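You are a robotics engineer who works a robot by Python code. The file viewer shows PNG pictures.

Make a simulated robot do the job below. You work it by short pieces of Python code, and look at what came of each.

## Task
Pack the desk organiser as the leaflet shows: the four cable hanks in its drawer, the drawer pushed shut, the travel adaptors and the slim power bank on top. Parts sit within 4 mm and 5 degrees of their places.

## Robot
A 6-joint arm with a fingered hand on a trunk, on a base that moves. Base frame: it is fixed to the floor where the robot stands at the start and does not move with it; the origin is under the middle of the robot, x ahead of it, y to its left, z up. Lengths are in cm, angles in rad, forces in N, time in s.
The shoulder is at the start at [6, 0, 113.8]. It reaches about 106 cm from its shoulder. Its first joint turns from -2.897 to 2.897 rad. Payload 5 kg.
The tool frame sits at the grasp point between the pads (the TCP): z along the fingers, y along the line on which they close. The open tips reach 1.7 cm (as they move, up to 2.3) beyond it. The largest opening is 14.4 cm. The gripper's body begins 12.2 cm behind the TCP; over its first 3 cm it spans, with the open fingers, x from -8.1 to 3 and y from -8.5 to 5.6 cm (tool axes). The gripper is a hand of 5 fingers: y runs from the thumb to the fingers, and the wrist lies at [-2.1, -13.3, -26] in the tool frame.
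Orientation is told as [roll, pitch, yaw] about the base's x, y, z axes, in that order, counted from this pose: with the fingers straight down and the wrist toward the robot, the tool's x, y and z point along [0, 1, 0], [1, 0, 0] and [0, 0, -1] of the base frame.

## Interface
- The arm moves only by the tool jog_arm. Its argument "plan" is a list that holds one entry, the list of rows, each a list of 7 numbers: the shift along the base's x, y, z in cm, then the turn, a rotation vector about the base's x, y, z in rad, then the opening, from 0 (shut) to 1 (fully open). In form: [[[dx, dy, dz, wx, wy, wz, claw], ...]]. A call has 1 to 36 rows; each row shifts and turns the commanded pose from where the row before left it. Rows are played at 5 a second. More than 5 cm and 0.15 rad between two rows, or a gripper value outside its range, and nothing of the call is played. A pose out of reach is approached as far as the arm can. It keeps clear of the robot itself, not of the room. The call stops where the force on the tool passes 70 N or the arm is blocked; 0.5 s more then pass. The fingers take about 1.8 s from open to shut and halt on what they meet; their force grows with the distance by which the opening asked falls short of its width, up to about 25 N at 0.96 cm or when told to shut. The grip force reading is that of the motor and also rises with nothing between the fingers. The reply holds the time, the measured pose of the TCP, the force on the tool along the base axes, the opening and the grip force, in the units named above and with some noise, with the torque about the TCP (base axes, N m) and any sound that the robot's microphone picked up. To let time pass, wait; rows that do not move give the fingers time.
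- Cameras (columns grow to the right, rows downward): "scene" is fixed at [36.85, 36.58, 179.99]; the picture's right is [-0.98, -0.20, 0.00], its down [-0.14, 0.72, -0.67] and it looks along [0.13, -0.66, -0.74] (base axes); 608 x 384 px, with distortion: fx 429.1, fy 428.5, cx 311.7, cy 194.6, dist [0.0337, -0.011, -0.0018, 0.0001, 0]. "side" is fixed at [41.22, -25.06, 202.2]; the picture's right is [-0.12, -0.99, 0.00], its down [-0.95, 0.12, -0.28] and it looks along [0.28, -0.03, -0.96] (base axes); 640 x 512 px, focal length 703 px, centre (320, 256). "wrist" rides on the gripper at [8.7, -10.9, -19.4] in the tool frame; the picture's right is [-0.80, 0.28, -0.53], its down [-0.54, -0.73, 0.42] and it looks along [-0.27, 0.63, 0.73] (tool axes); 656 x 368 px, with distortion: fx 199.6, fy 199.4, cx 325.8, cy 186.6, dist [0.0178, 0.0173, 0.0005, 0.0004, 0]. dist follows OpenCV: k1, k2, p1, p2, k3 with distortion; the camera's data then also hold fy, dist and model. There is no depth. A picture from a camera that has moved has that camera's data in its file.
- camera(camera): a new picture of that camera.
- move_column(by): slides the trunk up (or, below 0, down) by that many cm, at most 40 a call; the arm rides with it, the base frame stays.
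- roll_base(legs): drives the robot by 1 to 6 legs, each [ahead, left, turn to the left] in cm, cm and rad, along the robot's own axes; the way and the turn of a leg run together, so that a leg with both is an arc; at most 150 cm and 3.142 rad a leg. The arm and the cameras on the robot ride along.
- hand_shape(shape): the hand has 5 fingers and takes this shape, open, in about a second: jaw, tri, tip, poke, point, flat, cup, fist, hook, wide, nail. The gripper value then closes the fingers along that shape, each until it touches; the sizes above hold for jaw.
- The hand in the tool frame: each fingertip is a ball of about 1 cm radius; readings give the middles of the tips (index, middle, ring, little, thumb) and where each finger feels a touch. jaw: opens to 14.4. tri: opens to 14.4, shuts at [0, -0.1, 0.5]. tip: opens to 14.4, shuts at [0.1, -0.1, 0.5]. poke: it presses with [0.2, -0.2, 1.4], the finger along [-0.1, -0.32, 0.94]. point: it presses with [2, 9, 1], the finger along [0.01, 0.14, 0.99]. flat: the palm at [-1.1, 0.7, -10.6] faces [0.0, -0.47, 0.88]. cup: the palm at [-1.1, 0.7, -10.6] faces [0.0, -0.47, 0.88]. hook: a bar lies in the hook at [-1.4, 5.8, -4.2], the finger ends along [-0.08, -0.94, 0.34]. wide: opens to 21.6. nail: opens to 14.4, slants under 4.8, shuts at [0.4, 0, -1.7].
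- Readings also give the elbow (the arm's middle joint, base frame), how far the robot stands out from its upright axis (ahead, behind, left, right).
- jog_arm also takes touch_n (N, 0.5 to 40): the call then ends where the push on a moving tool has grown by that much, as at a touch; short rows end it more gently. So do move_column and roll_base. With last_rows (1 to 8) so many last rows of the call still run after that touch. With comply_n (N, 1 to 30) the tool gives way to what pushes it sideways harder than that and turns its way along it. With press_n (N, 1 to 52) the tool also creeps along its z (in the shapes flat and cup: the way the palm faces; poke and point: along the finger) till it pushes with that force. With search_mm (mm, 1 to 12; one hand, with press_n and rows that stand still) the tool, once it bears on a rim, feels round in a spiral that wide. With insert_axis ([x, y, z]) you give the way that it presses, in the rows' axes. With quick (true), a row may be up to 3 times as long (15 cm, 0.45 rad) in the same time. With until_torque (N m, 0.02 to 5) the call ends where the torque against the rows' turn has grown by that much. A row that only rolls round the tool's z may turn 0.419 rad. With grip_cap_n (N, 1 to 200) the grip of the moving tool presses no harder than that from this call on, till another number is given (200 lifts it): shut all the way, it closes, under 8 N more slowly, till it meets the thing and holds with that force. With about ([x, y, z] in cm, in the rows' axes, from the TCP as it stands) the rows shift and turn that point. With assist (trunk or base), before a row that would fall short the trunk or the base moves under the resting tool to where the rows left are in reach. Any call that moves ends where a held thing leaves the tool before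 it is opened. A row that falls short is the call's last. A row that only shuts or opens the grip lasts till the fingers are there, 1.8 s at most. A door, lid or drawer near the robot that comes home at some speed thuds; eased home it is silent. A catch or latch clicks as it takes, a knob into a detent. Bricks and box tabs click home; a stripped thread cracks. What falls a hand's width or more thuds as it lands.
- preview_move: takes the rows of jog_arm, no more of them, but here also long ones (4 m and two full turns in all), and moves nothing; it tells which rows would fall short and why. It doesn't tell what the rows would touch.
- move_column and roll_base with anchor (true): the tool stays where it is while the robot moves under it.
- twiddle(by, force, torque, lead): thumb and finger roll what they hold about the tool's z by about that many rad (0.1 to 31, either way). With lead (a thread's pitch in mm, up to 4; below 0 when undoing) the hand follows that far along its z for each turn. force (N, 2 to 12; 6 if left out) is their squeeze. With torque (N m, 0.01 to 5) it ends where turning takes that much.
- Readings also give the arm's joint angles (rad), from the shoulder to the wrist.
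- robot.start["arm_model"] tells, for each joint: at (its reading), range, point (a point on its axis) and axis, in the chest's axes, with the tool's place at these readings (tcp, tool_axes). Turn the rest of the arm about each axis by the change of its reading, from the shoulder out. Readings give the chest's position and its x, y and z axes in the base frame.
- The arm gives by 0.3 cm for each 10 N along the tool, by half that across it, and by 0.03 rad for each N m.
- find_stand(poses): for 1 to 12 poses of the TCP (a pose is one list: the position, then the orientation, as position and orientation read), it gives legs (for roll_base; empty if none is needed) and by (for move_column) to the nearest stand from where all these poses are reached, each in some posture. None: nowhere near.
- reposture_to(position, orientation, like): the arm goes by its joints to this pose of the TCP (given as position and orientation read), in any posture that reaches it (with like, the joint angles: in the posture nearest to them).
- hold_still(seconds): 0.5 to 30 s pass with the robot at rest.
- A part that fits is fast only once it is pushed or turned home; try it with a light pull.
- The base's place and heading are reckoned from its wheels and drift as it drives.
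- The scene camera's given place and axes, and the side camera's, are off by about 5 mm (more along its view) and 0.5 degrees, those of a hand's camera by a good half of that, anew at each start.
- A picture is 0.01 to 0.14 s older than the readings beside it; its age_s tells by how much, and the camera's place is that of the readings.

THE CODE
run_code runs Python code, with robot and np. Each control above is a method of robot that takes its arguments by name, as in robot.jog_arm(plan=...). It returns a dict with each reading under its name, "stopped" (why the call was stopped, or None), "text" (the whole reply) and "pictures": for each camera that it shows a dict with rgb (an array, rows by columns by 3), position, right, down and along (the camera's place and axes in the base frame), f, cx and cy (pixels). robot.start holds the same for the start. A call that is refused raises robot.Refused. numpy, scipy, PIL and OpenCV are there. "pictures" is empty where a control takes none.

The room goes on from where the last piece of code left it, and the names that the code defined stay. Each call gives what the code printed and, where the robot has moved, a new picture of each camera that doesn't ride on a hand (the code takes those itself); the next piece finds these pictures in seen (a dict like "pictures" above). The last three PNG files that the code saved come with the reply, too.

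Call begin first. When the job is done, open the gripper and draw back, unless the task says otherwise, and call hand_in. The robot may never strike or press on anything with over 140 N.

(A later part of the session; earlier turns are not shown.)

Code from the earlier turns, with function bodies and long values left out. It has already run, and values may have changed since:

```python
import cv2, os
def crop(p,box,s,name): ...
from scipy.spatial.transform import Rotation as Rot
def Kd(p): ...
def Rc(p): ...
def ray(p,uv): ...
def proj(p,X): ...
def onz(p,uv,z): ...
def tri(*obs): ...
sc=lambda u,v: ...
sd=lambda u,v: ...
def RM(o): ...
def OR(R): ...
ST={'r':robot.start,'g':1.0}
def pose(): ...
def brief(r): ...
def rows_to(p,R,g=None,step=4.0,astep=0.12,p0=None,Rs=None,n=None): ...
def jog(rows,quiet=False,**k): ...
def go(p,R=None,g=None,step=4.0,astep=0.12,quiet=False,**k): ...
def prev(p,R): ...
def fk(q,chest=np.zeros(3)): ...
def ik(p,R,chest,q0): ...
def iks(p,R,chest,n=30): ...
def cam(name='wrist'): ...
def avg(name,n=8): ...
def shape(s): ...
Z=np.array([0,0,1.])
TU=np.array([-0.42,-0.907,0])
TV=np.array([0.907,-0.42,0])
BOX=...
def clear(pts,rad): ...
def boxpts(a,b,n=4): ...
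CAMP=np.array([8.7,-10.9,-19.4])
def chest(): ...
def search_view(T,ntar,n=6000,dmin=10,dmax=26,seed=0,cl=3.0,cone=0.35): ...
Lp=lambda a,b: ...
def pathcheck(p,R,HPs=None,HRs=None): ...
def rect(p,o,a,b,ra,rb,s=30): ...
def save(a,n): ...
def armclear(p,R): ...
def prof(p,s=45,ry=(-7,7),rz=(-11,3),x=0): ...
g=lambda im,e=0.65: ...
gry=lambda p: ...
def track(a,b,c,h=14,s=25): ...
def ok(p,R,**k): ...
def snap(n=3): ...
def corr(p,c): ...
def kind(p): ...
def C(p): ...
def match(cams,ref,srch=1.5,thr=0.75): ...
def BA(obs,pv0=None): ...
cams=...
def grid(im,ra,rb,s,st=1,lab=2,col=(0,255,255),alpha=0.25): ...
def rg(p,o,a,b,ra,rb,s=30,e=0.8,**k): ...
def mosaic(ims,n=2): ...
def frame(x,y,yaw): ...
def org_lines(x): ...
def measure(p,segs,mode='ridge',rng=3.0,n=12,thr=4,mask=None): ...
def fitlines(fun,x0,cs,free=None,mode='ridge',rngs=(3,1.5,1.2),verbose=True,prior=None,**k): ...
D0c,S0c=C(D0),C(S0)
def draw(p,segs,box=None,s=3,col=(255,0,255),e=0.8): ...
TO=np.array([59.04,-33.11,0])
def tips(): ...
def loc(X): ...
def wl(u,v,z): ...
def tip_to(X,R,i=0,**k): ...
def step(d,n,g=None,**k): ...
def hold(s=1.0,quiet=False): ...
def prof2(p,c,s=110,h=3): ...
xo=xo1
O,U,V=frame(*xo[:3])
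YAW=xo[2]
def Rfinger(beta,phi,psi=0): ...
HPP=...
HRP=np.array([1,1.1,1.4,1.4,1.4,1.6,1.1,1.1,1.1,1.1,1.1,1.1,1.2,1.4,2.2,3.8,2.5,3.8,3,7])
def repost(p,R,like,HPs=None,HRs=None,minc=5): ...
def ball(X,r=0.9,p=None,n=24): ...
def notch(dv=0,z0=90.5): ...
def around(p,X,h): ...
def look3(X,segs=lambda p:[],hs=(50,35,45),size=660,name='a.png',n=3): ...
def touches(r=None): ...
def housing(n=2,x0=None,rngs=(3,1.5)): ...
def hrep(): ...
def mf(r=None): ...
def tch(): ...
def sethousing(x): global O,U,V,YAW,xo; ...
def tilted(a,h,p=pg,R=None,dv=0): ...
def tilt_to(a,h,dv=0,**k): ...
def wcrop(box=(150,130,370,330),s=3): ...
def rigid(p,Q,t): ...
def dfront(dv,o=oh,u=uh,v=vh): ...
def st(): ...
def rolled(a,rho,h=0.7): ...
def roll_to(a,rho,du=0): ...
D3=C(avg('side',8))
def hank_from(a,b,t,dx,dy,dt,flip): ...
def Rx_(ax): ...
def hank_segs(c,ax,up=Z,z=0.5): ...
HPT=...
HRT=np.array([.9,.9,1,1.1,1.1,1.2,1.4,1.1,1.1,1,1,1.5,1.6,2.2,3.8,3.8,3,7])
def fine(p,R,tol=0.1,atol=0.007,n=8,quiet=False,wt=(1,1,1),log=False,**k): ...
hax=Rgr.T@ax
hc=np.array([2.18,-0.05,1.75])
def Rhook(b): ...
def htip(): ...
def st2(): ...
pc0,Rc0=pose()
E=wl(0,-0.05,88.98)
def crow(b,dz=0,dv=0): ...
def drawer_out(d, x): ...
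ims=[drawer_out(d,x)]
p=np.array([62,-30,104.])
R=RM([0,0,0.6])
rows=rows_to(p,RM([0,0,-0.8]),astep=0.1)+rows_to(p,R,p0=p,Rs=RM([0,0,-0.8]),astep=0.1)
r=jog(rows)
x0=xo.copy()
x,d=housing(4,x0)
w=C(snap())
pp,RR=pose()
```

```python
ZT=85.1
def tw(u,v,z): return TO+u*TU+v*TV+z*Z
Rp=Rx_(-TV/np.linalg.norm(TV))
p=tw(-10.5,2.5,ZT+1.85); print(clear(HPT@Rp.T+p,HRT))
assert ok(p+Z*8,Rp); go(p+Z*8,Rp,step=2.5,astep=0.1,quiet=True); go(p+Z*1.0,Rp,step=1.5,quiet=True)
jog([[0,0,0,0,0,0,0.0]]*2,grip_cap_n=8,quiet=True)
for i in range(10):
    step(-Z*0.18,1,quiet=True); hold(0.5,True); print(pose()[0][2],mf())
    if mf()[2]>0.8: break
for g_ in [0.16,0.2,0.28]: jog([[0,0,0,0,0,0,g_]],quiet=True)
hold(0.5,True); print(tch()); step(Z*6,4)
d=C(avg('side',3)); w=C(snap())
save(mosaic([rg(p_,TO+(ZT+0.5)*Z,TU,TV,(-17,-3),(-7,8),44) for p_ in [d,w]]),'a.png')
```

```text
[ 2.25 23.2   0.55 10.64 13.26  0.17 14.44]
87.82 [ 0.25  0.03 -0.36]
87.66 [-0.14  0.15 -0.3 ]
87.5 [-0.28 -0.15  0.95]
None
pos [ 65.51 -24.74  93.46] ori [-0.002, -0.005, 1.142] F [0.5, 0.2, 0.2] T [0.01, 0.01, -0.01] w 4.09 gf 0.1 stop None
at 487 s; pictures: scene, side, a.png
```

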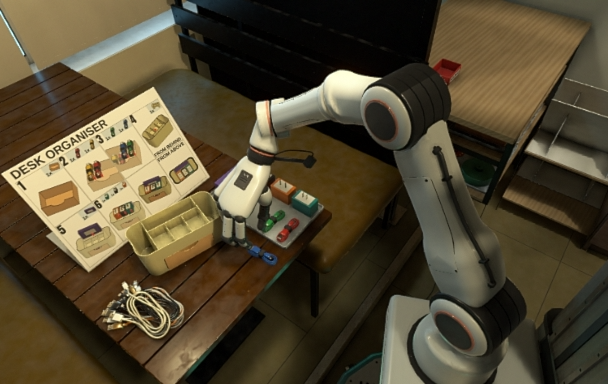

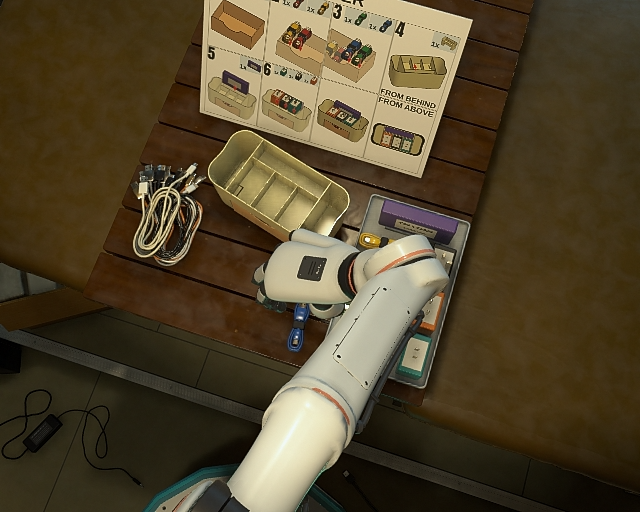

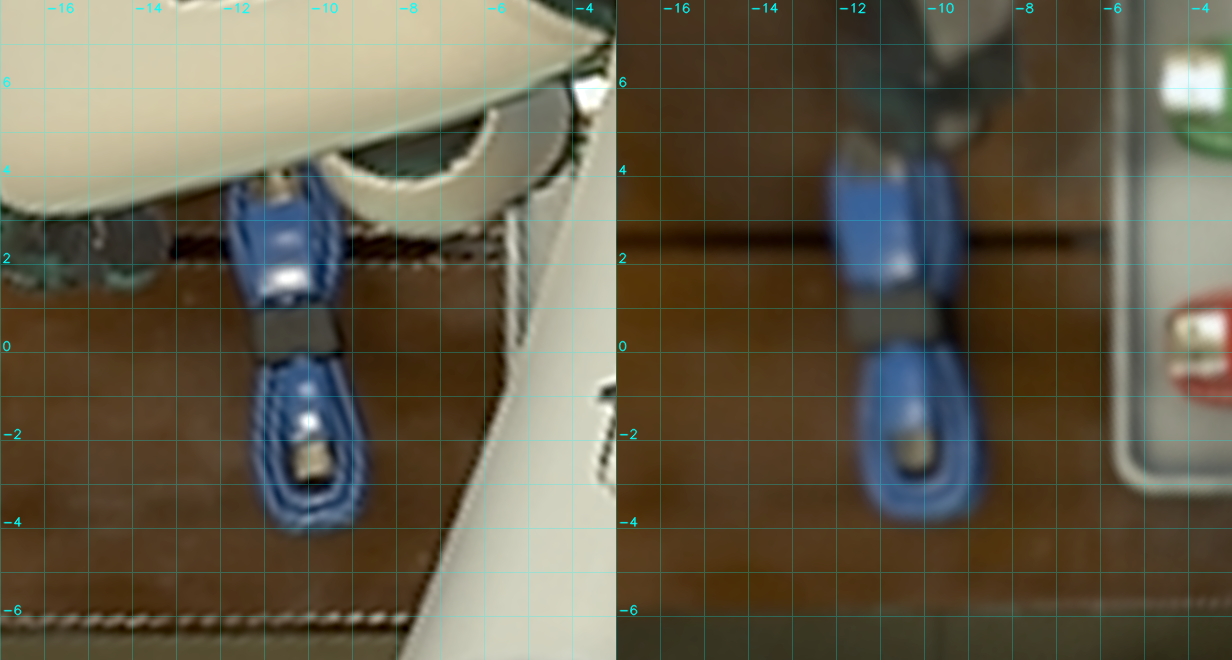

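```python
step(Z*8,3,quiet=True)
Rk=RM([0,0,YAW])
p=tw(-20,-6,101); assert ok(p,Rk,astep=0.1); go(p,Rk,step=2.5,astep=0.1,quiet=True)
shape('point'); jog([[0,0,0,0,0,0,1.0]]*3,grip_cap_n=200,quiet=True); hold(1.5,True)
p=tip_to(tw(-21,0,86.6),Rk); assert ok(p,Rk); print(pathcheck(p,Rk,HPP,HRP)); go(p,Rk,step=2,quiet=True); fine(p,Rk)
for i in range(10):
    step(-Z*0.15,1,quiet=True); hold(0.5,True); print(tips()[0][2],ST['r']['fingertips'][0],mf(),tch())
    if mf()[2]>4: break
for i in range(4):
    r=step(-V*0.4,2,quiet=True); F=np.array(r['ft_force']); hold(0.6,True); print(loc(tips())[0],[round(F@V,1),F[2]],mf(),tch())
hold(2,True); print(mf())
step(Z*3,3,quiet=True)
```

```text
[11.82 31.08  2.3  20.66 24.82  9.29  7.18]
fine: err [ 0.01 -0.   -0.04] [-0.001, -0.002, 0.001] it 2
86.428969948505 [1.99, 8.97, -0.1] [0.15 0.13 0.04] None
86.25896994850501 [1.99, 8.97, -0.1] [-0.11 -0.29  0.02] None
86.19896994850501 [1.99, 8.97, -0.1] [-0.53  0.19  0.34] None
86.10191957742721 [1.99, 8.97, -0.1] [0.09 0.17 0.26] None
85.81732000718569 [1.93, 8.91, 0.02] [0.14 0.22 1.51] touch: [[1.92, 8.9, 0.86], -, -, -, -]
85.8252720191769 [1.99, 8.93, 0.07] [ 1.01 -0.54  3.  ] touch: [[1.9, 8.97, 0.82], -, -, -, -]
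85.85102636176136 [1.91, 8.95, 0.01] [ 0.21 -0.36  4.74] touch: [[2.05, 9.01, 0.86], -, -, -, -]
[  4.21 -14.05  85.88] [np.float64(1.2), np.float64(3.7)] [0.33 1.66 4.08] touch: [[1.89, 8.99, 0.85], -, -, -, -]
[  4.11 -14.18  85.79] [np.float64(1.0), np.float64(4.7)] [0.22 1.66 5.02] touch: [[2.14, 9.05, 0.85], -, -, -, -]
[  4.15 -14.23  85.82] [np.float64(0.7), np.float64(5.9)] [0.81 0.53 5.68] touch: [[1.98, 9.02, 0.83], -, -, -, -]
[  4.1  -14.55  85.78] [np.float64(2.1), np.float64(6.1)] [1.02 2.69 5.71] touch: [[1.98, 8.98, 0.79], -, -, -, -]
[0.98 2.36 5.72]
at 516 s; pictures: scene, side
```

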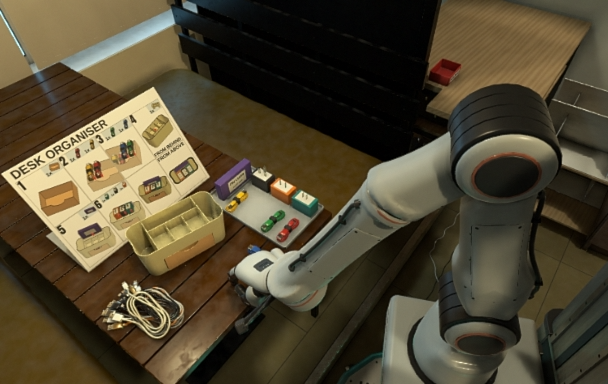

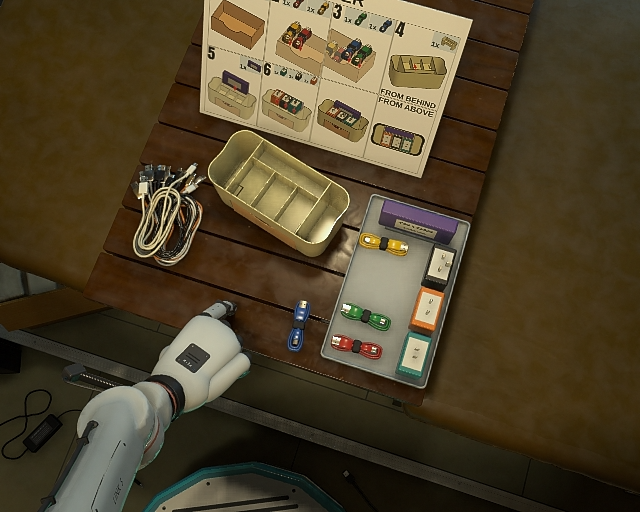

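```python
print(ST['r']['joint angles'])
p=tip_to(tw(-19,6,86.5),Rk); print(pathcheck(p,Rk,HPP,HRP)); go(p,Rk,step=1.5,quiet=True); fine(p,Rk)
for i in range(10):
    step(-Z*0.15,1,quiet=True); hold(0.5,True)
    if mf()[2]>2.5: break
print(loc(tips())[0],mf())
for i in range(6):
    r=step(-U*0.4,2,quiet=True); F=np.array(r['ft_force']); hold(0.8,True); print(loc(tips())[0],[round(F@U,1),F[2]],mf(),tch())
step(Z*3,3,quiet=True)
```

```text
[-0.037, 0.089, 0.0, 2.557, -1.689, 0.494, 2.079]
[ 7.41 25.31  2.27 18.43 21.13  7.61  6.93]
fine: err [0.03 0.06 0.01] [0.006, 0.0, 0.004] it 8
[ 4.39 -7.46 85.89] [ 0.15 -0.94  2.88]
[ 4.13 -7.25 85.74] [np.float64(1.5), np.float64(4.5)] [ 1.53 -0.9   4.18] touch: [[1.97, 8.87, 0.79], -, -, -, -]
[ 3.69 -7.36 85.81] [np.float64(0.9), np.float64(3.6)] [ 0.98 -0.11  2.73] touch: [[2.03, 8.84, 0.85], -, -, -, -]
[ 3.34 -7.35 85.74] [np.float64(1.4), np.float64(3.6)] [1.31 0.45 2.71] touch: [[1.86, 8.86, 0.78], -, -, -, -]
[ 2.98 -7.44 85.83] [np.float64(1.5), np.float64(2.0)] [ 1.07 -0.39  3.26] touch: [[2.02, 8.9, 0.79], -, -, -, -]
[ 2.59 -7.39 85.84] [np.float64(1.3), np.float64(2.6)] [ 1.1  -0.3   2.74] touch: [[2.02, 8.93, 0.75], -, -, -, -]
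[ 2.11 -7.32 85.86] [np.float64(2.2), np.float64(3.0)] [ 1.72 -1.07  4.19] touch: [[2.0, 8.9, 0.83], -, -, -, -]
at 538 s; pictures: scene, side
```

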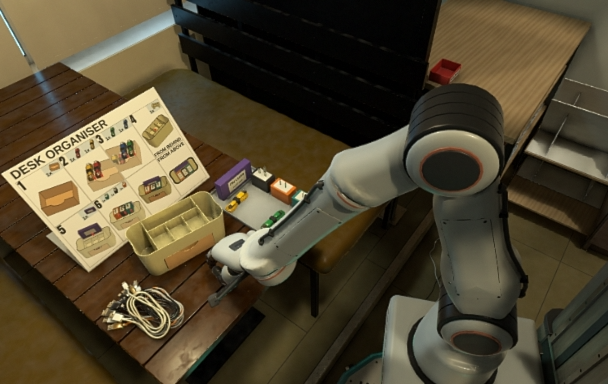

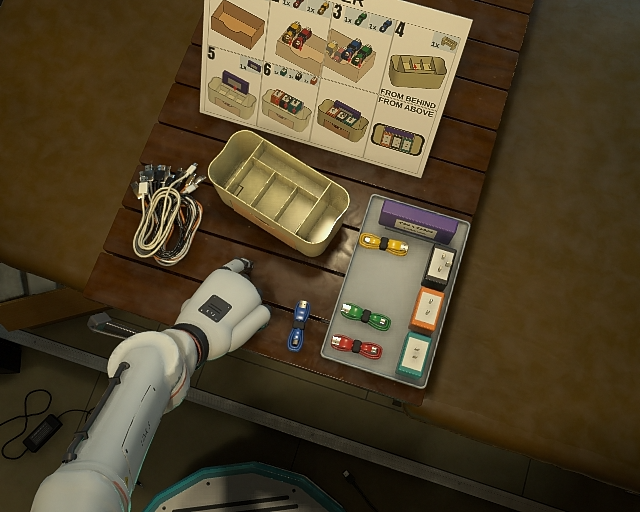

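```python
def box_lines(x):
    # x: cx,cy,yaw(of long axis),half long,half short,ztop,zbot
    a=np.array([np.cos(x[2]),np.sin(x[2]),0]);b=np.cross(Z,a);c=np.array([x[0],x[1],0.])
    P_=lambda i,j,z:c+a*x[3]*i+b*x[4]*j+z*Z; z=x[5];k=0.85
    return [(P_(-k,1,z),P_(k,1,z)),(P_(-k,-1,z),P_(k,-1,z)),(P_(1,-k,z),P_(1,k,z)),(P_(-1,-k,z),P_(-1,k,z))]
def box_all(x):
    a=np.array([np.cos(x[2]),np.sin(x[2]),0]);b=np.cross(Z,a);c=np.array([x[0],x[1],0.])
    P_=lambda i,j,z:c+a*x[3]*i+b*x[4]*j+z*Z; cs=[(1,1),(1,-1),(-1,-1),(-1,1)]; out=[]
    for i in range(4):
        out+=[(P_(*cs[i],x[5]),P_(*cs[(i+1)%4],x[5])),(P_(*cs[i],x[6]),P_(*cs[(i+1)%4],x[6])),(P_(*cs[i],x[5]),P_(*cs[i],x[6]))]
    return out
AD={}
cs_=[D3,S0c]+[cams[i] for i in [4,5,11,12,17,9]]
for k,c in [('teal',(56.24,-41.77)),('orange',(63.26,-45.12)),('black',(70.44,-48.26))]:
    print(k); AD[k]=fitlines(box_lines,[c[0],c[1],-0.434,2.45,1.55,90.15,85.3],cs_,free=range(6),mode='edge',rngs=(2.5,1.5,1.0),thr=8)
ims=[rg(p_,TO+AD['orange'][5]*Z,TU,TV,(5,14),(-4,23),36,lab=2) for p_ in [D3,cams[4],cams[5],cams[12]]]
save(np.hstack(ims),'a.png')
ims=[rg(p_,TO+9.0*TU,TV,Z,(-4,23),(84,94),48,lab=2) for p_ in [cams[17],cams[18]]]
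save(np.vstack(ims),'b.png')
for k in AD: print(k,[(np.r_[AD[k][:2],0]-TO)@e for e in (TU,TV)])
```

```text
teal
fit [56.116, -41.858, -0.426, 2.423, 1.651, 90.067, 85.3] [(48, 0.1), (48, 0.1), (48, 0.09), (48, 0.15), (48, 0.55), (48, 0.1), (30, 0.5)]
orange
fit [63.183, -45.077, -0.428, 2.417, 1.661, 90.133, 85.3] [(48, 0.18), (40, 0.12), (35, 0.13), (36, 0.19), (45, 0.37), (48, 0.16), (36, 0.22)]
black
fit [70.27, -48.3, -0.427, 2.457, 1.662, 90.045, 85.3] [(48, 0.19), (48, 0.08), (23, 0.1), (48, 0.37), (48, 0.12), (47, 0.55)]
teal [np.float64(9.162758925551252), np.float64(1.0218864961632588)]
orange [np.float64(9.11428947836375), np.float64(8.784098387150655)]
black [np.float64(9.06091143330391), np.float64(16.565459396592644)]
at 538 s; pictures: a.png, b.png
```

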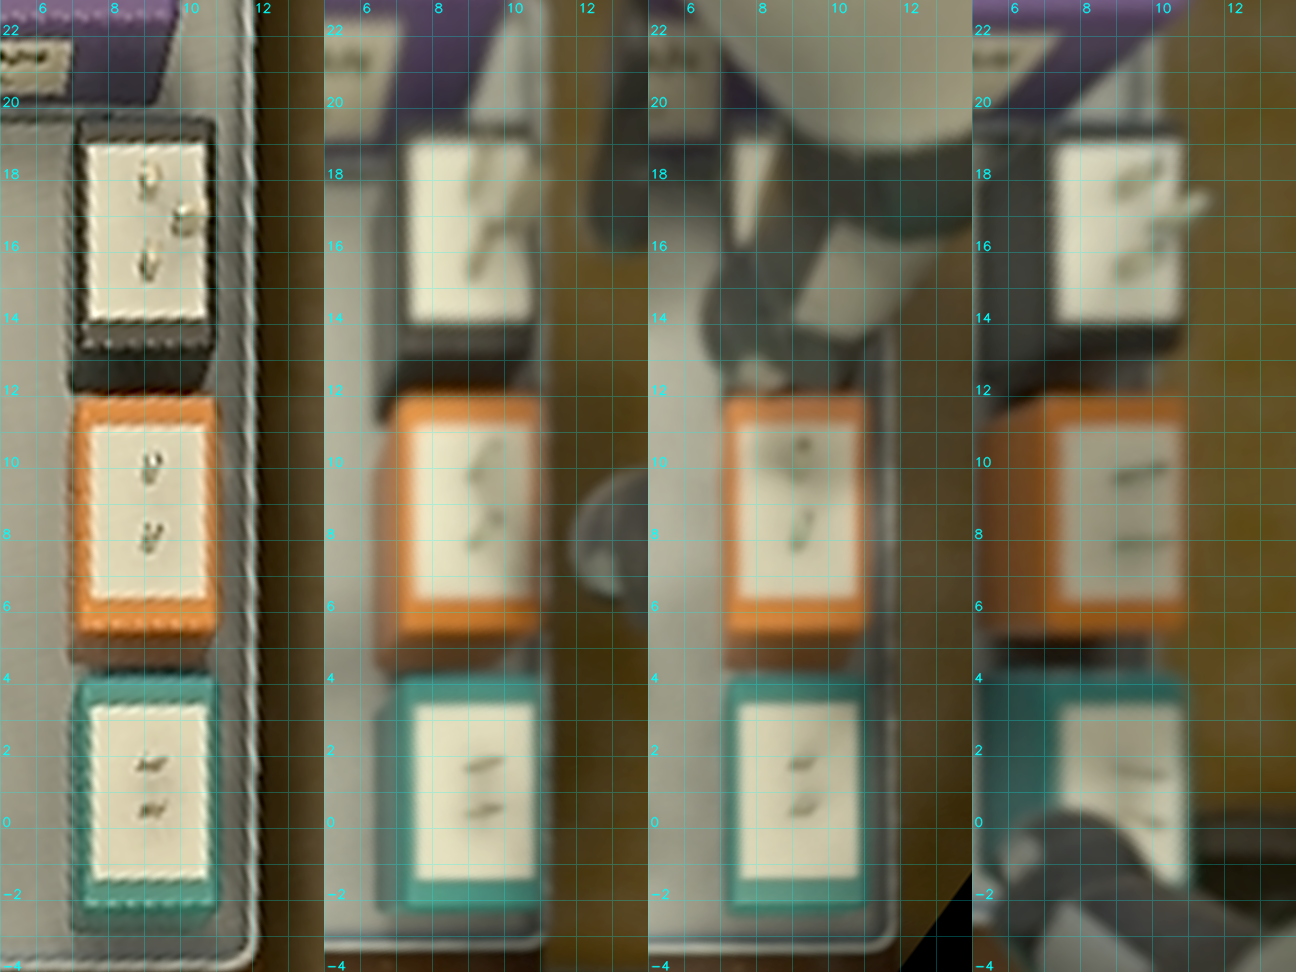

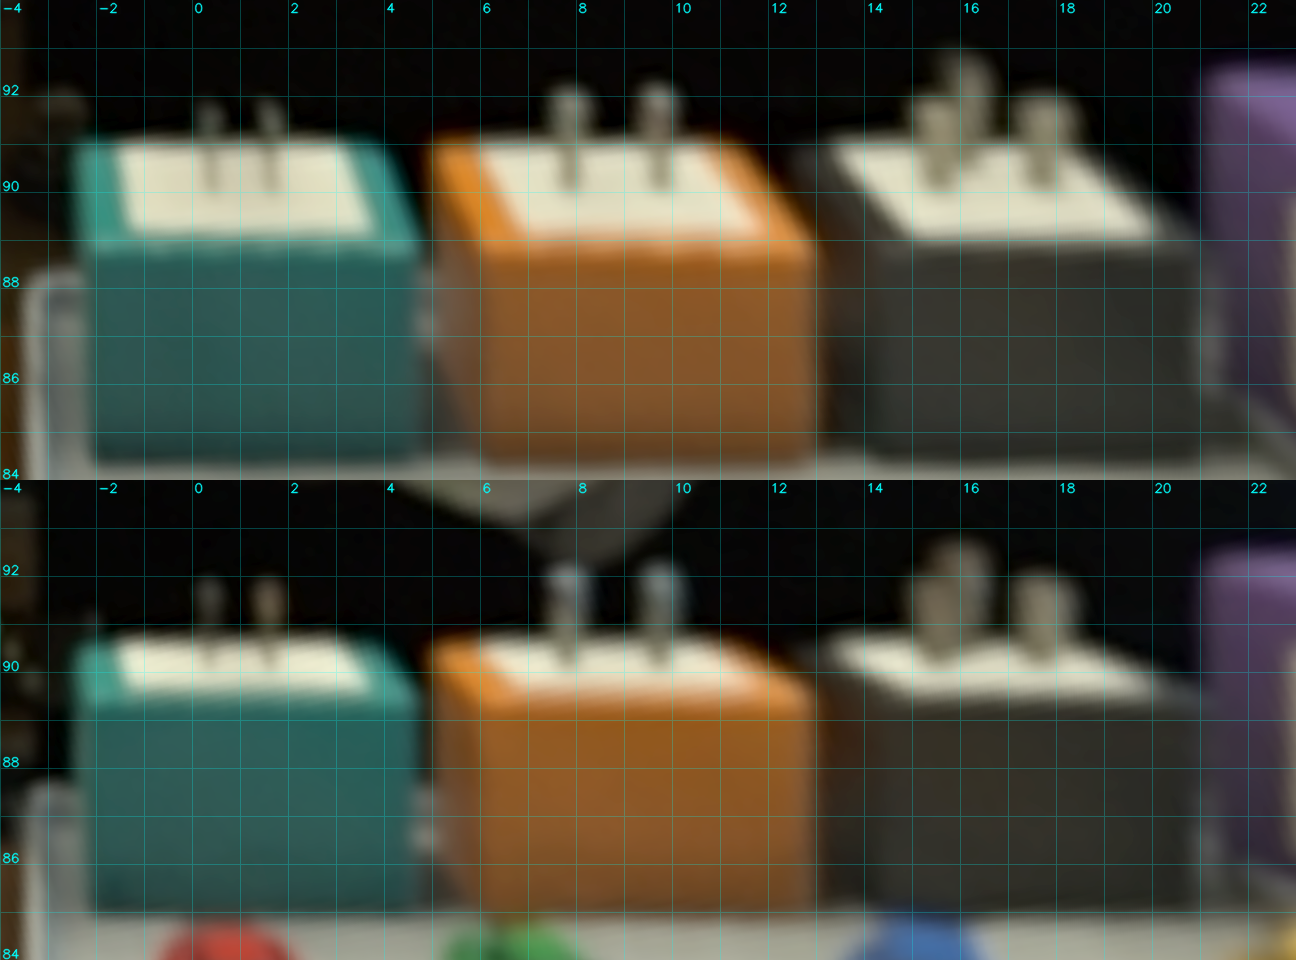

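```python
Rt=RM([0,0,-0.434])
step(Z*10,4,quiet=True)
def probe(u,v,z0,z1):
    p=tip_to(tw(u,v,z0),Rt); assert ok(p,Rt); go(p,Rt,step=2,quiet=True); fine(p,Rt,quiet=True,tol=0.12)
    while tips()[0][2]>z1:
        step(-Z*0.2,1,quiet=True); hold(0.5,True)
        if mf()[2]>0.9 or tch(): break
    print((u,v),'tip z',tips()[0][2].round(2),mf(),tch(),ST['r']['fingertips'][0])
    p=tip_to(tw(u,v,z0),Rt); go(p,Rt,step=1.5,quiet=True)
p=tip_to(tw(9.16,1.02,98),Rt); print(pathcheck(p,Rt,HPP,HRP)); assert ok(p,Rt); go(p,Rt,step=3,quiet=True)
probe(9.16,1.02,93.4,90.7)
probe(9.16,-1.2,93.4,90.7)
probe(7.8,1.02,93.4,90.7)
step(Z*6,3)
```

```text
[ 8.25 28.56 13.75  5.75 17.42 10.75 12.33]
(9.16, 1.02) tip z 92.44 [-0.    0.05  1.01] touch: [[1.98, 8.93, 0.65], -, -, -, -] [2.04, 8.88, 0.03]
(9.16, -1.2) tip z 90.85 [-0.27 -0.11  0.78] touch: [[1.84, 8.93, 0.91], -, -, -, -] [1.97, 8.86, 0.01]
(7.8, 1.02) tip z 90.97 [-0.19 -0.23  1.22] touch: [[1.92, 8.94, 1.02], -, -, -, -] [2.02, 8.89, 0.04]
pos [ 47.83 -38.8   99.25] ori [-0.005, 0.003, -0.436] F [0.7, 0.6, -0.3] T [0.01, 0.01, 0.0] w 0.0 gf 0.0 stop None
at 586 s; pictures: scene, side
```

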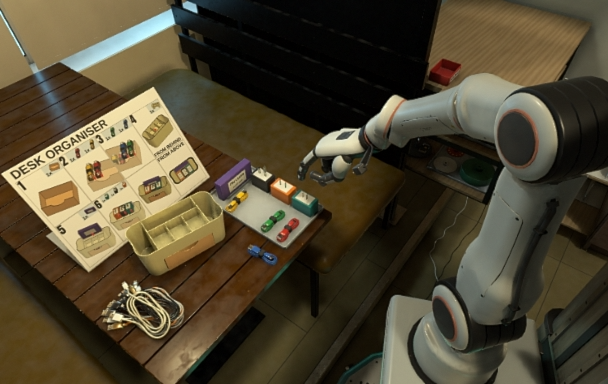

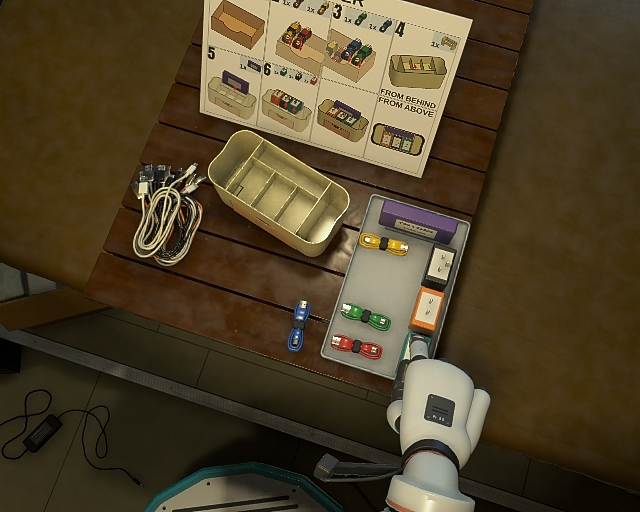

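```python
TU=np.array([np.sin(-0.428),-np.cos(-0.428),0]); TV=np.array([np.cos(-0.428),np.sin(-0.428),0])
def hp_tri(w):
    h=w/2+0.95
    P_=np.array([[1.2,h,0.5],[-1.2,h,0.5],[0,-h,.4],[1.2,h+1.1,-1.3],[-1.2,h+1.1,-1.3],[1.2,0.55*h+3.8,-4.6],[-1.2,0.55*h+3.8,-4.6],[0,-0.7*h-2.2,-2.4],[0,-0.3*h-4.7,-7],[-3.5,0.8,-5.6],[-3.5,4.5,-5.6],[-5.5,0.5,-6.8],[-5.8,3.5,-6.8],[1.2,4.3,-11],[-6.6,4,-11],[-6,0,-14],[1,-3.5,-12],[-2,-4,-18],[-2,-7,-20],CAMP,[-2.1,-13.3,-26]])
    return P_,np.array([.9,.9,1.1,1,1,1.1,1.1,1.2,1.4,1.1,1.1,1,1,1.5,1.6,2,2.2,3.8,3.8,3,7])
def lean(R,a): return R@Rot.from_rotvec([0,a,0]).as_matrix()
Rt=RM([0,0,-0.428])
for a in [0.87,-0.7]: print(a,(lean(Rt,a)@[0,0,-1])@TU)
site=tw(-24.5,3,ZT+2.3); q=np.array(ST['r']['joint angles'])
BOX[5]=(tw(-0.5,9,86.1),np.array([TU,TV,Z]),np.array([5.5,12,1.2])); BOX[6]=(tw(-39.5,12,87),np.array([TU,TV,Z]),np.array([7,9.5,2]))
BOX[3]=(tw(9.1,8.8,88.5),np.array([TU,TV,Z]),np.array([2,11.2,3.8])); BOX[2]=(tw(-17.5,45,80),np.array([TU,TV,Z]),np.array([30.5,51.2,5.0]))
for a in [0,0.4,0.87,0.4,0,-0.35,-0.7]:
    R=lean(Rt,a); q,e=ik(site,R,chest(),q); P_,r_=hp_tri(8.4); print(a,q,round(e,2),clear(P_@R.T+site,r_))
```

```text
0.87 0.7643289370255051
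-0.7 -0.6442176872376911
0 [ 0.13  0.34  0.    2.22  1.34 -0.21 -1.  ] 0.0 [ 4.02 21.28  0.9  24.13 18.78 13.45  5.8 ]
0.4 [ 0.38  0.38  0.    2.27  2.09  0.41 -2.04] 0.0 [ 3.54 21.2   0.57 19.38 15.54  9.58  5.8 ]
0.87 [ 0.61  0.62  0.    2.21  1.69  1.03 -1.98] 0.0 [ 2.91 20.87  0.26  9.59 14.04  4.01  5.94]
0.4 [ 0.38  0.38  0.    2.27  2.09  0.41 -2.04] 0.0 [ 3.54 21.2   0.57 19.38 15.54  9.58  5.8 ]
0 [ 0.13  0.34  0.    2.22  1.34 -0.21 -1.  ] 0.0 [ 4.02 21.28  0.9  24.13 18.78 13.45  5.8 ]
-0.35 [-0.06  0.43  0.    2.11  1.91 -0.65 -1.37] 0.0 [ 4.48 21.26  0.62 27.69 21.96 16.3   4.68]
-0.7 [-0.21  0.6   0.    1.96  2.1  -1.07 -1.4 ] 0.0 [ 4.8  21.12  0.34 29.46 22.65 16.37  3.18]
at 586 s; pictures: none, as the robot has not moved
```

```python
def adbox(k): x=AD[k].copy(); x[3]=3.3;x[4]=1.95;x[5]=90.0; return x
Ro=Rx_(TV); po=np.r_[AD['orange'][:2],89.0]
p=np.array([58,-40,106.]); assert ok(p,Ro,astep=0.1); r=go(p,Ro,step=2.5,astep=0.1,quiet=True); print(r['joint angles'])
shape('tri'); jog([[0,0,0,0,0,0,0.39]]*2,quiet=True)
assert ok(po+Z*7,Ro); go(po+Z*7,Ro,step=2.5,quiet=True); go(po+Z*3,Ro,step=1.5,quiet=True); fine(po+Z*3,Ro)
r=go(po,Ro,step=0.6,quiet=True,touch_n=5); print(r['stopped']); fine(po,Ro); print(tch(),ST['r']['fingertips'])
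ps=look3(po,lambda p:box_all(adbox('orange')),hs=(60,40,50))
```

```text
[0.51, 0.211, 0.0, 1.84, -1.103, 1.346, 1.445]
fine: err [ 0.03  0.05 -0.03] [-0.003, -0.002, -0.001] it 4
None
fine: err [ 0.07 -0.03 -0.06] [-0.002, -0.0, -0.001] it 0
None [[1.15, 3.83, 0.58], [-1.25, 3.75, 0.45], [-3.48, -1.09, -7.9], [-5.2, -1.22, -8.76], [-0.08, -4.04, 0.36]]
at 600 s; pictures: scene, side, a.png
```

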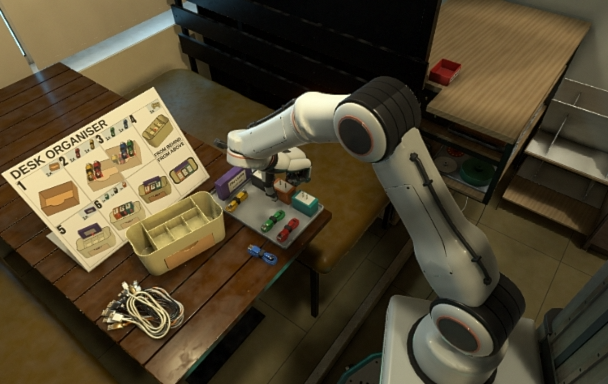

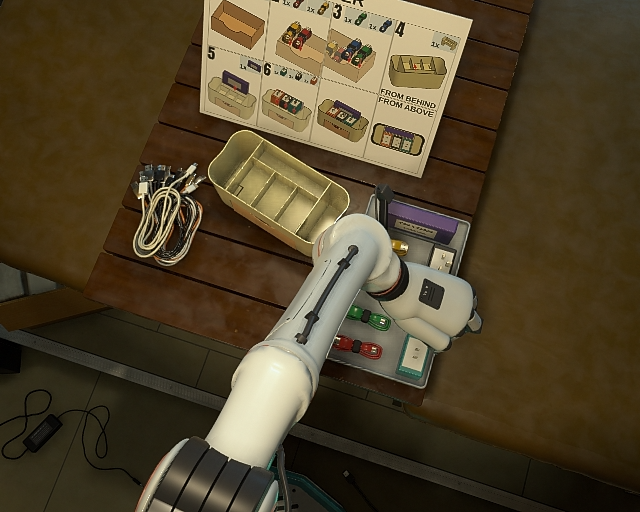

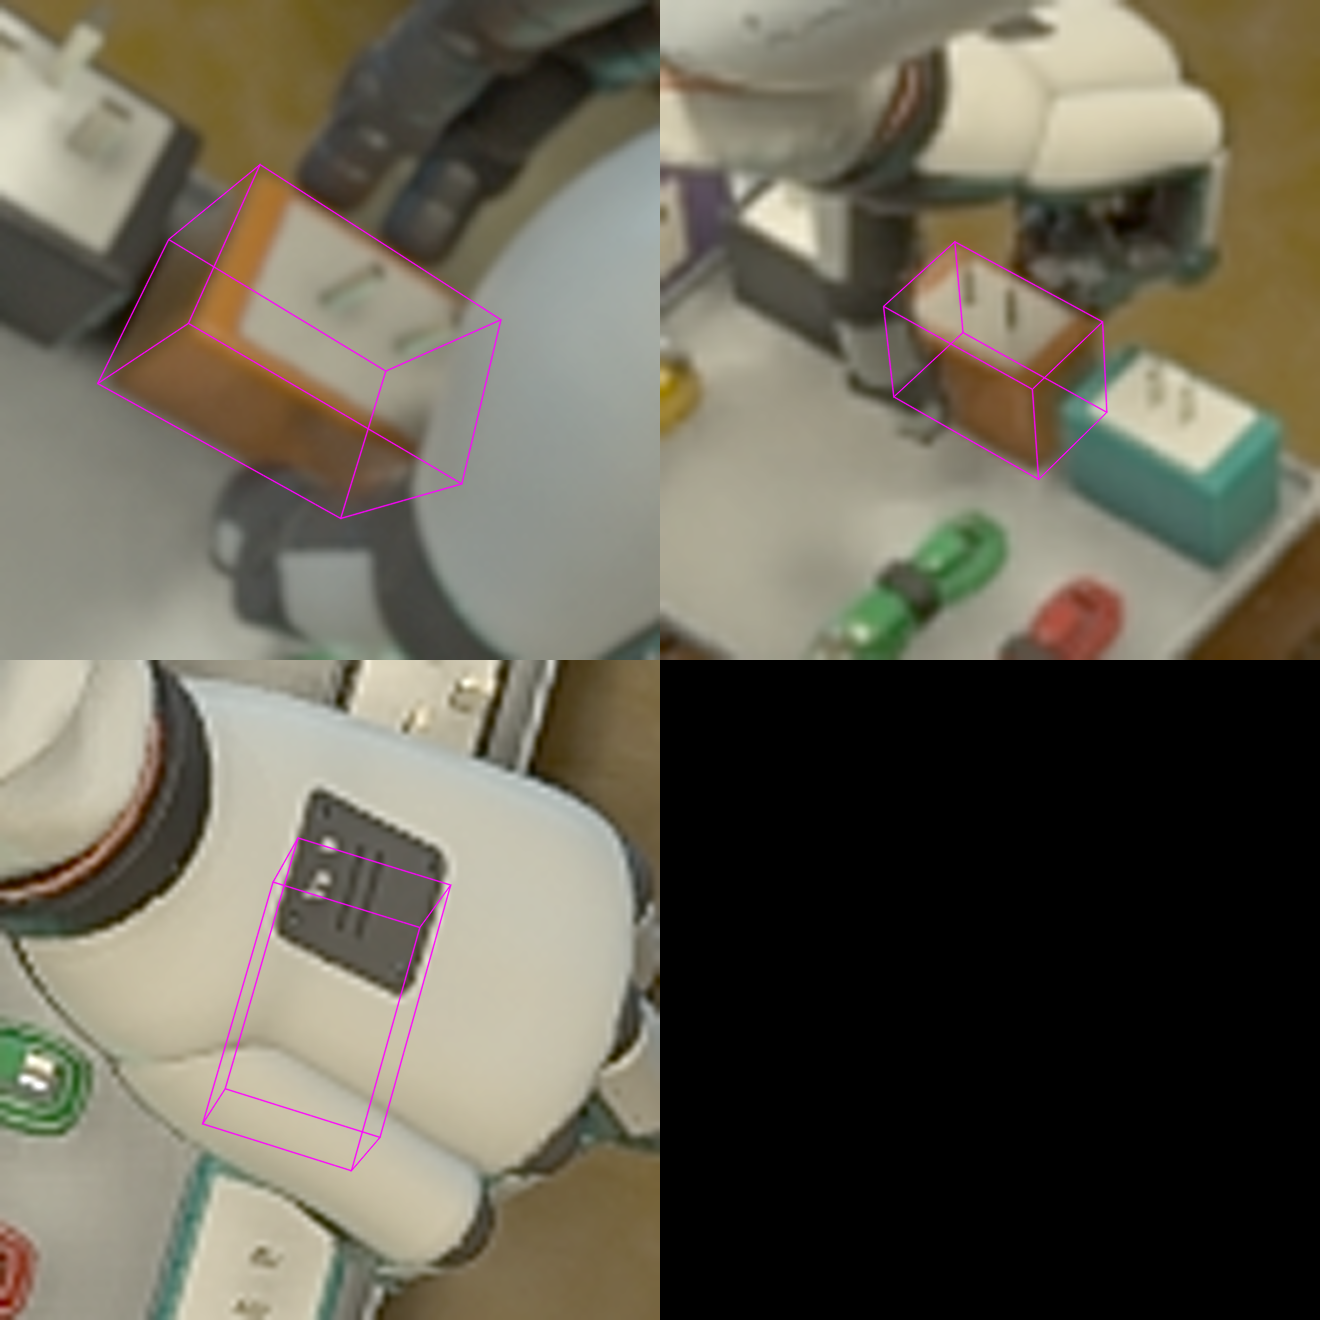

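```python
def grip(gpre,cap=7,cap2=None,gend=0.05):
    jog([[0,0,0,0,0,0,gpre]],grip_cap_n=cap,quiet=True); jog([[0,0,0,0,0,0,gend]]*3,quiet=True); hold(0.5,True)
    if cap2: jog([[0,0,0,0,0,0,gend]]*2,grip_cap_n=cap2,quiet=True); hold(0.5,True)
    print('grip w',ST['r']['width'],'gf',ST['r']['grip_force'],tch())
def setdown(thr=0.6,n=12,dz=0.18):
    hold(0.8,True); f0=mf()[2]
    for i in range(n):
        step(-Z*dz,1,quiet=True); hold(0.5,True)
        if mf()[2]-f0>thr+0.4: break
    print('down at',pose()[0],'F0',f0,'F',mf(),i)
def release(gs):
    for g_ in gs: jog([[0,0,0,0,0,0,g_]],quiet=True)
    hold(0.5,True); print('released',ST['r']['width'],tch())
grip(0.31,7,12)
step(Z*9,6,quiet=True); hold(0.8,True); print(mf(),tch())
p=tw(-24.5,3,98); assert ok(p,Ro); go(p,Ro,step=2.5,quiet=True)
p=tw(-24.5,3,89.4); assert ok(p,Ro); go(p,Ro,step=1.5,quiet=True); fine(p,Ro,tol=0.15)
setdown(); release([0.3,0.34,0.42]); step(Z*8,4,quiet=True)
w1=C(snap())
Rb1=lean(Rt,0.87); p=tw(-24.5,3,100)
print(robot.preview_move(plan=[rows_to(p,Rb1,astep=0.1)])['text'].split('\n')[0])
```

```text
grip w 3.51 gf 12.1 touch: [[1.19, 1.92, 0.56], [-1.16, 1.92, 0.57], -, -, [-0.01, -2.1, 0.41]]
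[-0.04  0.14 -0.74] touch: [[1.16, 1.88, 0.64], [-1.11, 1.91, 0.61], -, -, [-0.02, -2.18, 0.39]]
fine: err [-0.02  0.02 -0.07] [0.003, -0.0, -0.003] it 2
down at [ 71.98 -11.99  88.75] F0 -0.77 F [ 0.95 -0.77  3.57] 4
released 5.9 None
would fall short: row 12, 13, 14, 15, 16, 17, 18 (row 12: the arm can't take that pose from this posture; short by 0.2 cm and 0.07 rad; another posture of the arm reaches the last pose; with assist the robot looks for a place from which the rows are in reach)
at 625 s; pictures: scene, side
```

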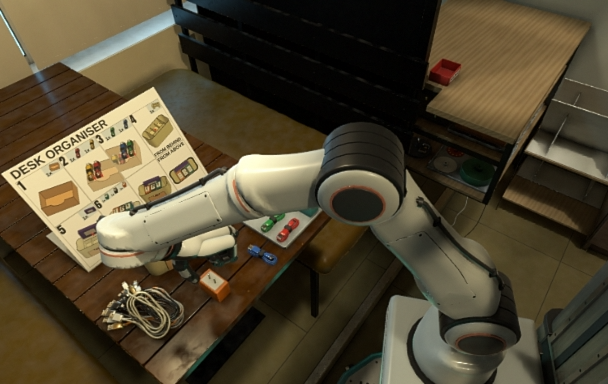

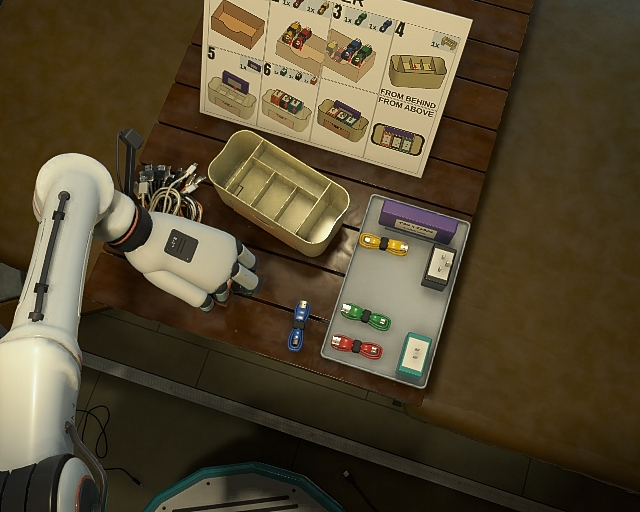

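```python
site=tw(-24.5,3,88.0)
def track(poses,q0,ch):
    q=np.array(q0,float);Q=[];E=0
    for p,R in poses:
        q,e=ik(p,R,ch,q);Q.append(q);E=max(E,e)
    Q=np.array(Q); return Q,E
for dz in [0,-8,-15]:
    ch=chest()+Z*dz
    for q0 in iks(site,lean(Rt,0.87),ch,12):
        if abs(q0[0])>1.5 or q0[1]<-1: continue
        Q,E=track([(site,lean(Rt,a)) for a in np.linspace(0.87,-0.7,17)],q0,ch)
        print(dz,Q[0],Q[8],Q[-1],'err',round(E,2),'maxstep',np.abs(np.diff(Q,axis=0)).max().round(2),'q4max',Q[:,3].max().round(2))
```

```text
0 [ 0.61  0.6   0.    2.22  1.68  1.02 -1.97] [ 0.24  0.33  0.    2.23  2.86  0.06 -2.69] [-0.21  0.58  0.    1.97  2.1  -1.07 -1.41] err 1.27 maxstep 1.6 q4max 2.28
0 [ 0.61  0.6   0.    2.22 -0.91 -1.03  1.72] [ 0.19  0.32  0.    2.25  0.81 -0.12 -0.51] [-0.21  0.58  0.    1.97  2.1  -1.07 -1.41] err 0.0 maxstep 1.11 q4max 2.28
-8 [ 0.61  0.38  0.    2.26  1.55  0.96 -1.72] [ 0.19  0.14  0.    2.23 -0.58  0.17  0.73] [-0.21  0.42  0.    1.97 -1.52  1.13  0.94] err 0.0 maxstep 0.95 q4max 2.28
-8 [ 0.61  0.38  0.    2.26 -1.08 -0.96  1.93] [ 0.25  0.14  0.    2.25 -2.76 -0.09  3.  ] [-0.21  0.42  0.    1.97 -1.52  1.13  0.94] err 6.14 maxstep 1.83 q4max 2.28
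-15 [ 0.62  0.21  0.    2.26  1.4   0.93 -1.47] [ 0.19  0.02  0.    2.17 -0.34  0.37  0.38] [-0.21  0.3   0.    1.94 -1.45  1.21  0.75] err 0.0 maxstep 0.44 q4max 2.26
-15 [ 0.62  0.21  0.    2.26 -1.26 -0.93  2.16] [ 0.28  0.01  0.    2.21 -2.69 -0.27  3.  ] [-0.21  0.3   0.    1.94 -1.45  1.21  0.75] err 12.73 maxstep 1.9 q4max 2.3
at 625 s; pictures: none, as the robot has not moved
```

```python
p=tw(-22,3,103); assert ok(p,Rt,astep=0.1); r=go(p,Rt,step=2.5,astep=0.08); print(r['joint angles'])
r=robot.move_column(by=-15,anchor=True); ST['r']=r; brief(r); print(r['joint angles'],r['chest position'])
Rb1=lean(Rt,0.87); p=tw(-24.5,3,88)-Rb1[:,2]*9+Z*3
assert ok(p,Rb1,astep=0.08); r=go(p,Rb1,step=2.5,astep=0.08,g=0.6); print(r['joint angles'])
d=C(avg('side',4)); s_=C(avg('scene',4)); w=C(snap())
c0=tw(-24.5,3,0)
xa=fitlines(box_lines,[c0[0],c0[1],-0.428,2.42,1.655,89.8,85.05],[d,s_,w,w1],free=[0,1,2,5],mode='edge',rngs=(3,1.5,1.0),thr=8)
def full(x,top): x=x.copy(); x[3]=3.3;x[4]=1.95;x[5]=top; return x
save(mosaic([cv2.resize(draw(p_,box_all(full(xa,89.75)),around(p_,c0+88*Z,h),660/(2*h),e=0.6),(660,660)) for p_,h in [(w,60),(s_,35),(d,45),(w1,60)]]),'a.png')
```

```text
pos [ 70.83 -14.18 102.84] ori [0.005, -0.005, -0.429] F [-0.2, -0.8, 0.8] T [0.03, -0.04, -0.01] w 5.9 gf 0.0 stop None
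[0.199, 0.012, 0.0, 2.168, -0.508, 0.403, 0.471]
pos [ 70.89 -14.3  102.95] ori [0.005, -0.003, -0.429] F [0.7, 0.0, 0.8] T [0.0, 0.01, -0.01] w 5.9 gf 0.1 stop None
[0.199, -0.127, 0.0, 1.927, -0.426, 0.831, 0.131] [12.14, -2.79, 98.82]
pos [ 69.27 -18.49  96.71] ori [0.87, -0.004, -0.43] F [-0.3, -0.2, 0.0] T [-0.01, 0.01, -0.01] w 8.27 gf 0.1 stop None
[0.777, 0.087, 0.0, 2.138, 1.038, 1.089, -1.218]
fit [72.065, -11.893, -0.435, 2.42, 1.655, 89.599, 85.05] [(46, 0.17), (47, 0.38), (29, 0.12), (24, 0.23)]
at 637 s; pictures: scene, side, a.png
```

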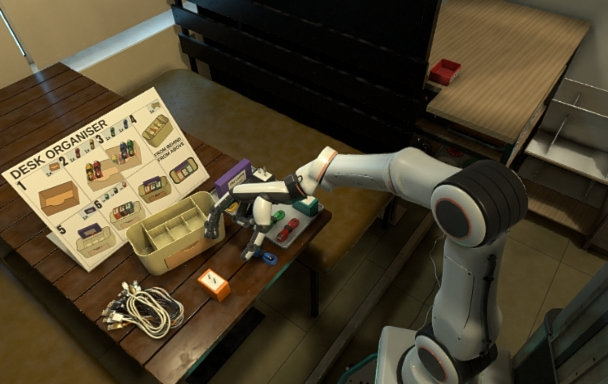

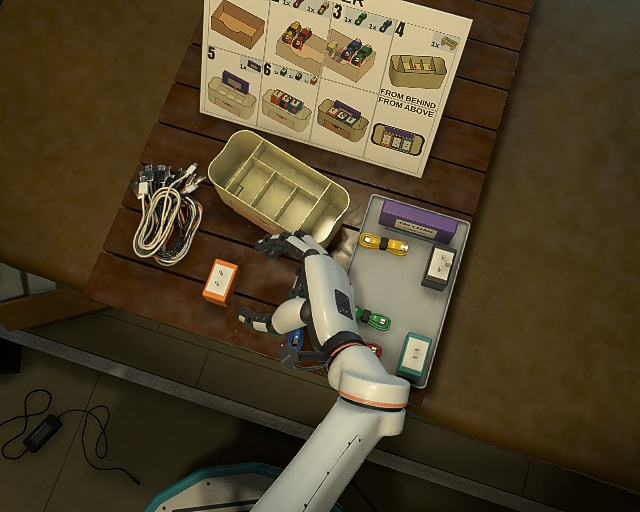

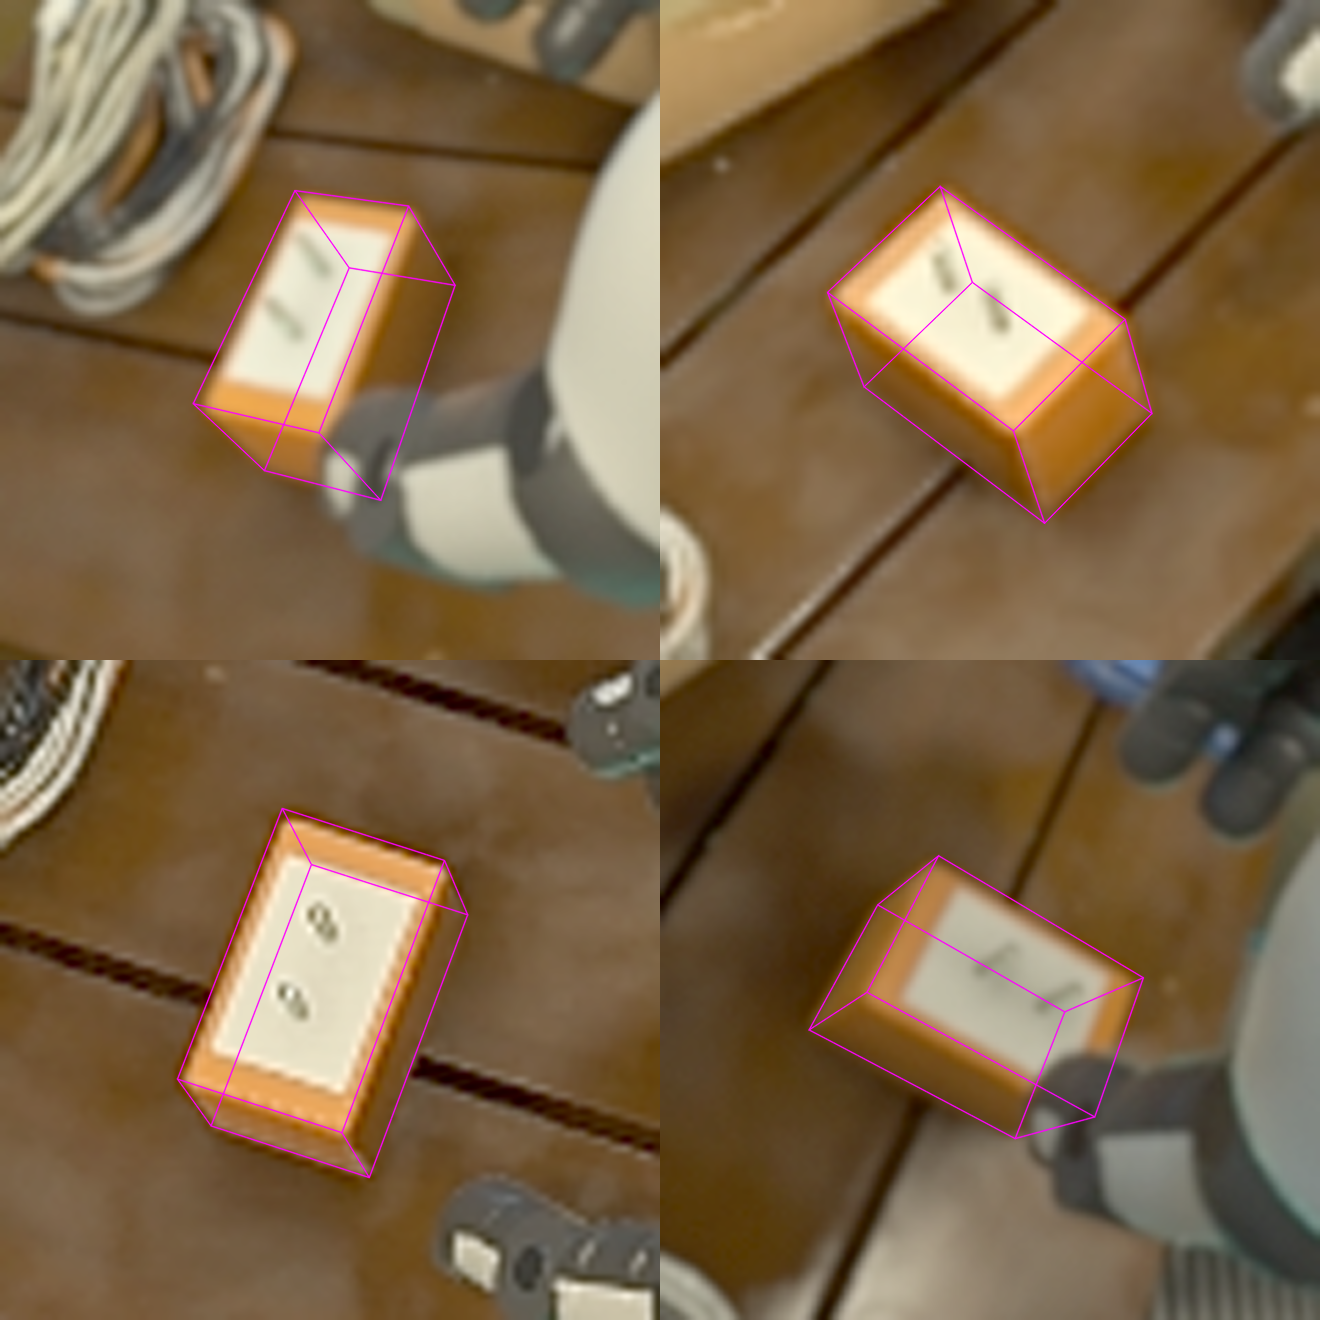

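```python
Rt2=RM([0,0,xa[2]]); Rb1=lean(Rt2,0.87); cen=np.array([xa[0],xa[1],87.33])
pgb=cen+0.45*Z+0.35*TU-Rb1[:,2]*0.5
P_,r_=hp_tri(8.4); print(clear(P_@Rb1.T+pgb,r_))
p=pgb-Rb1[:,2]*4; assert ok(p,Rb1); go(p,Rb1,step=1.5,quiet=True); fine(p,Rb1)
r=go(pgb,Rb1,step=0.6,touch_n=5,quiet=True); print(r['stopped']); fine(pgb,Rb1); print(tch())
grip(0.5,7,15,gend=0.25)
pq,Rq=pose(); cl_=Rq.T@(cen-pq)
step(Z*1.8,3,quiet=True); hold(0.6,True); print(mf())
def turn(a,zc):
    R=Rq@Rot.from_rotvec([0,a,0]).as_matrix(); return np.r_[cen[:2]+TU[:2]*1.0*(-a/1.57),zc]-R@cl_,R
rows=[];p0,Rs=pose()
for a in np.linspace(0,-np.pi/2,25)[1:]:
    p,R=turn(a,89.1); rows+=rows_to(p,R,p0=p0,Rs=Rs,n=1);p0,Rs=p,R
print(robot.preview_move(plan=[rows])['text'].split('\n')[0], clear(P_@R.T+turn(-np.pi/2,87)[0],r_))
r=jog(rows); print(r['joint angles'],tch())
ps=look3(cen+1.5*Z,hs=(60,40,50))
```

```text
[ 2.81 20.99  0.96  9.82 13.76  4.25  6.5 ]
fine: err [-0.    0.09 -0.03] [-0.001, 0.0, 0.001] it 2
None
fine: err [-0.06 -0.   -0.03] [-0.001, 0.0, 0.001] it 5
None
grip w 6.04 gf 15.0 touch: [[1.13, 3.35, 0.61], [-1.31, 3.3, 0.5], -, -, [0.06, -3.27, 0.36]]
[ 0.21 -0.17 -0.83]
every row is in reach [ 4.75 21.13  0.76 29.44 22.62 16.37  3.33]
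pos [ 72.18 -12.07  89.82] ori [-0.701, 0.0, -0.443] F [0.1, 0.7, -0.3] T [0.04, -0.02, 0.03] w 6.0 gf 15.0 stop None
[-0.208, 0.279, 0.0, 1.906, -1.436, 1.246, 0.691] touch: [[1.2, 3.32, 0.63], [-1.17, 3.19, 0.48], -, -, [-0.02, -3.26, 0.41]]
at 656 s; pictures: scene, side, a.png
```

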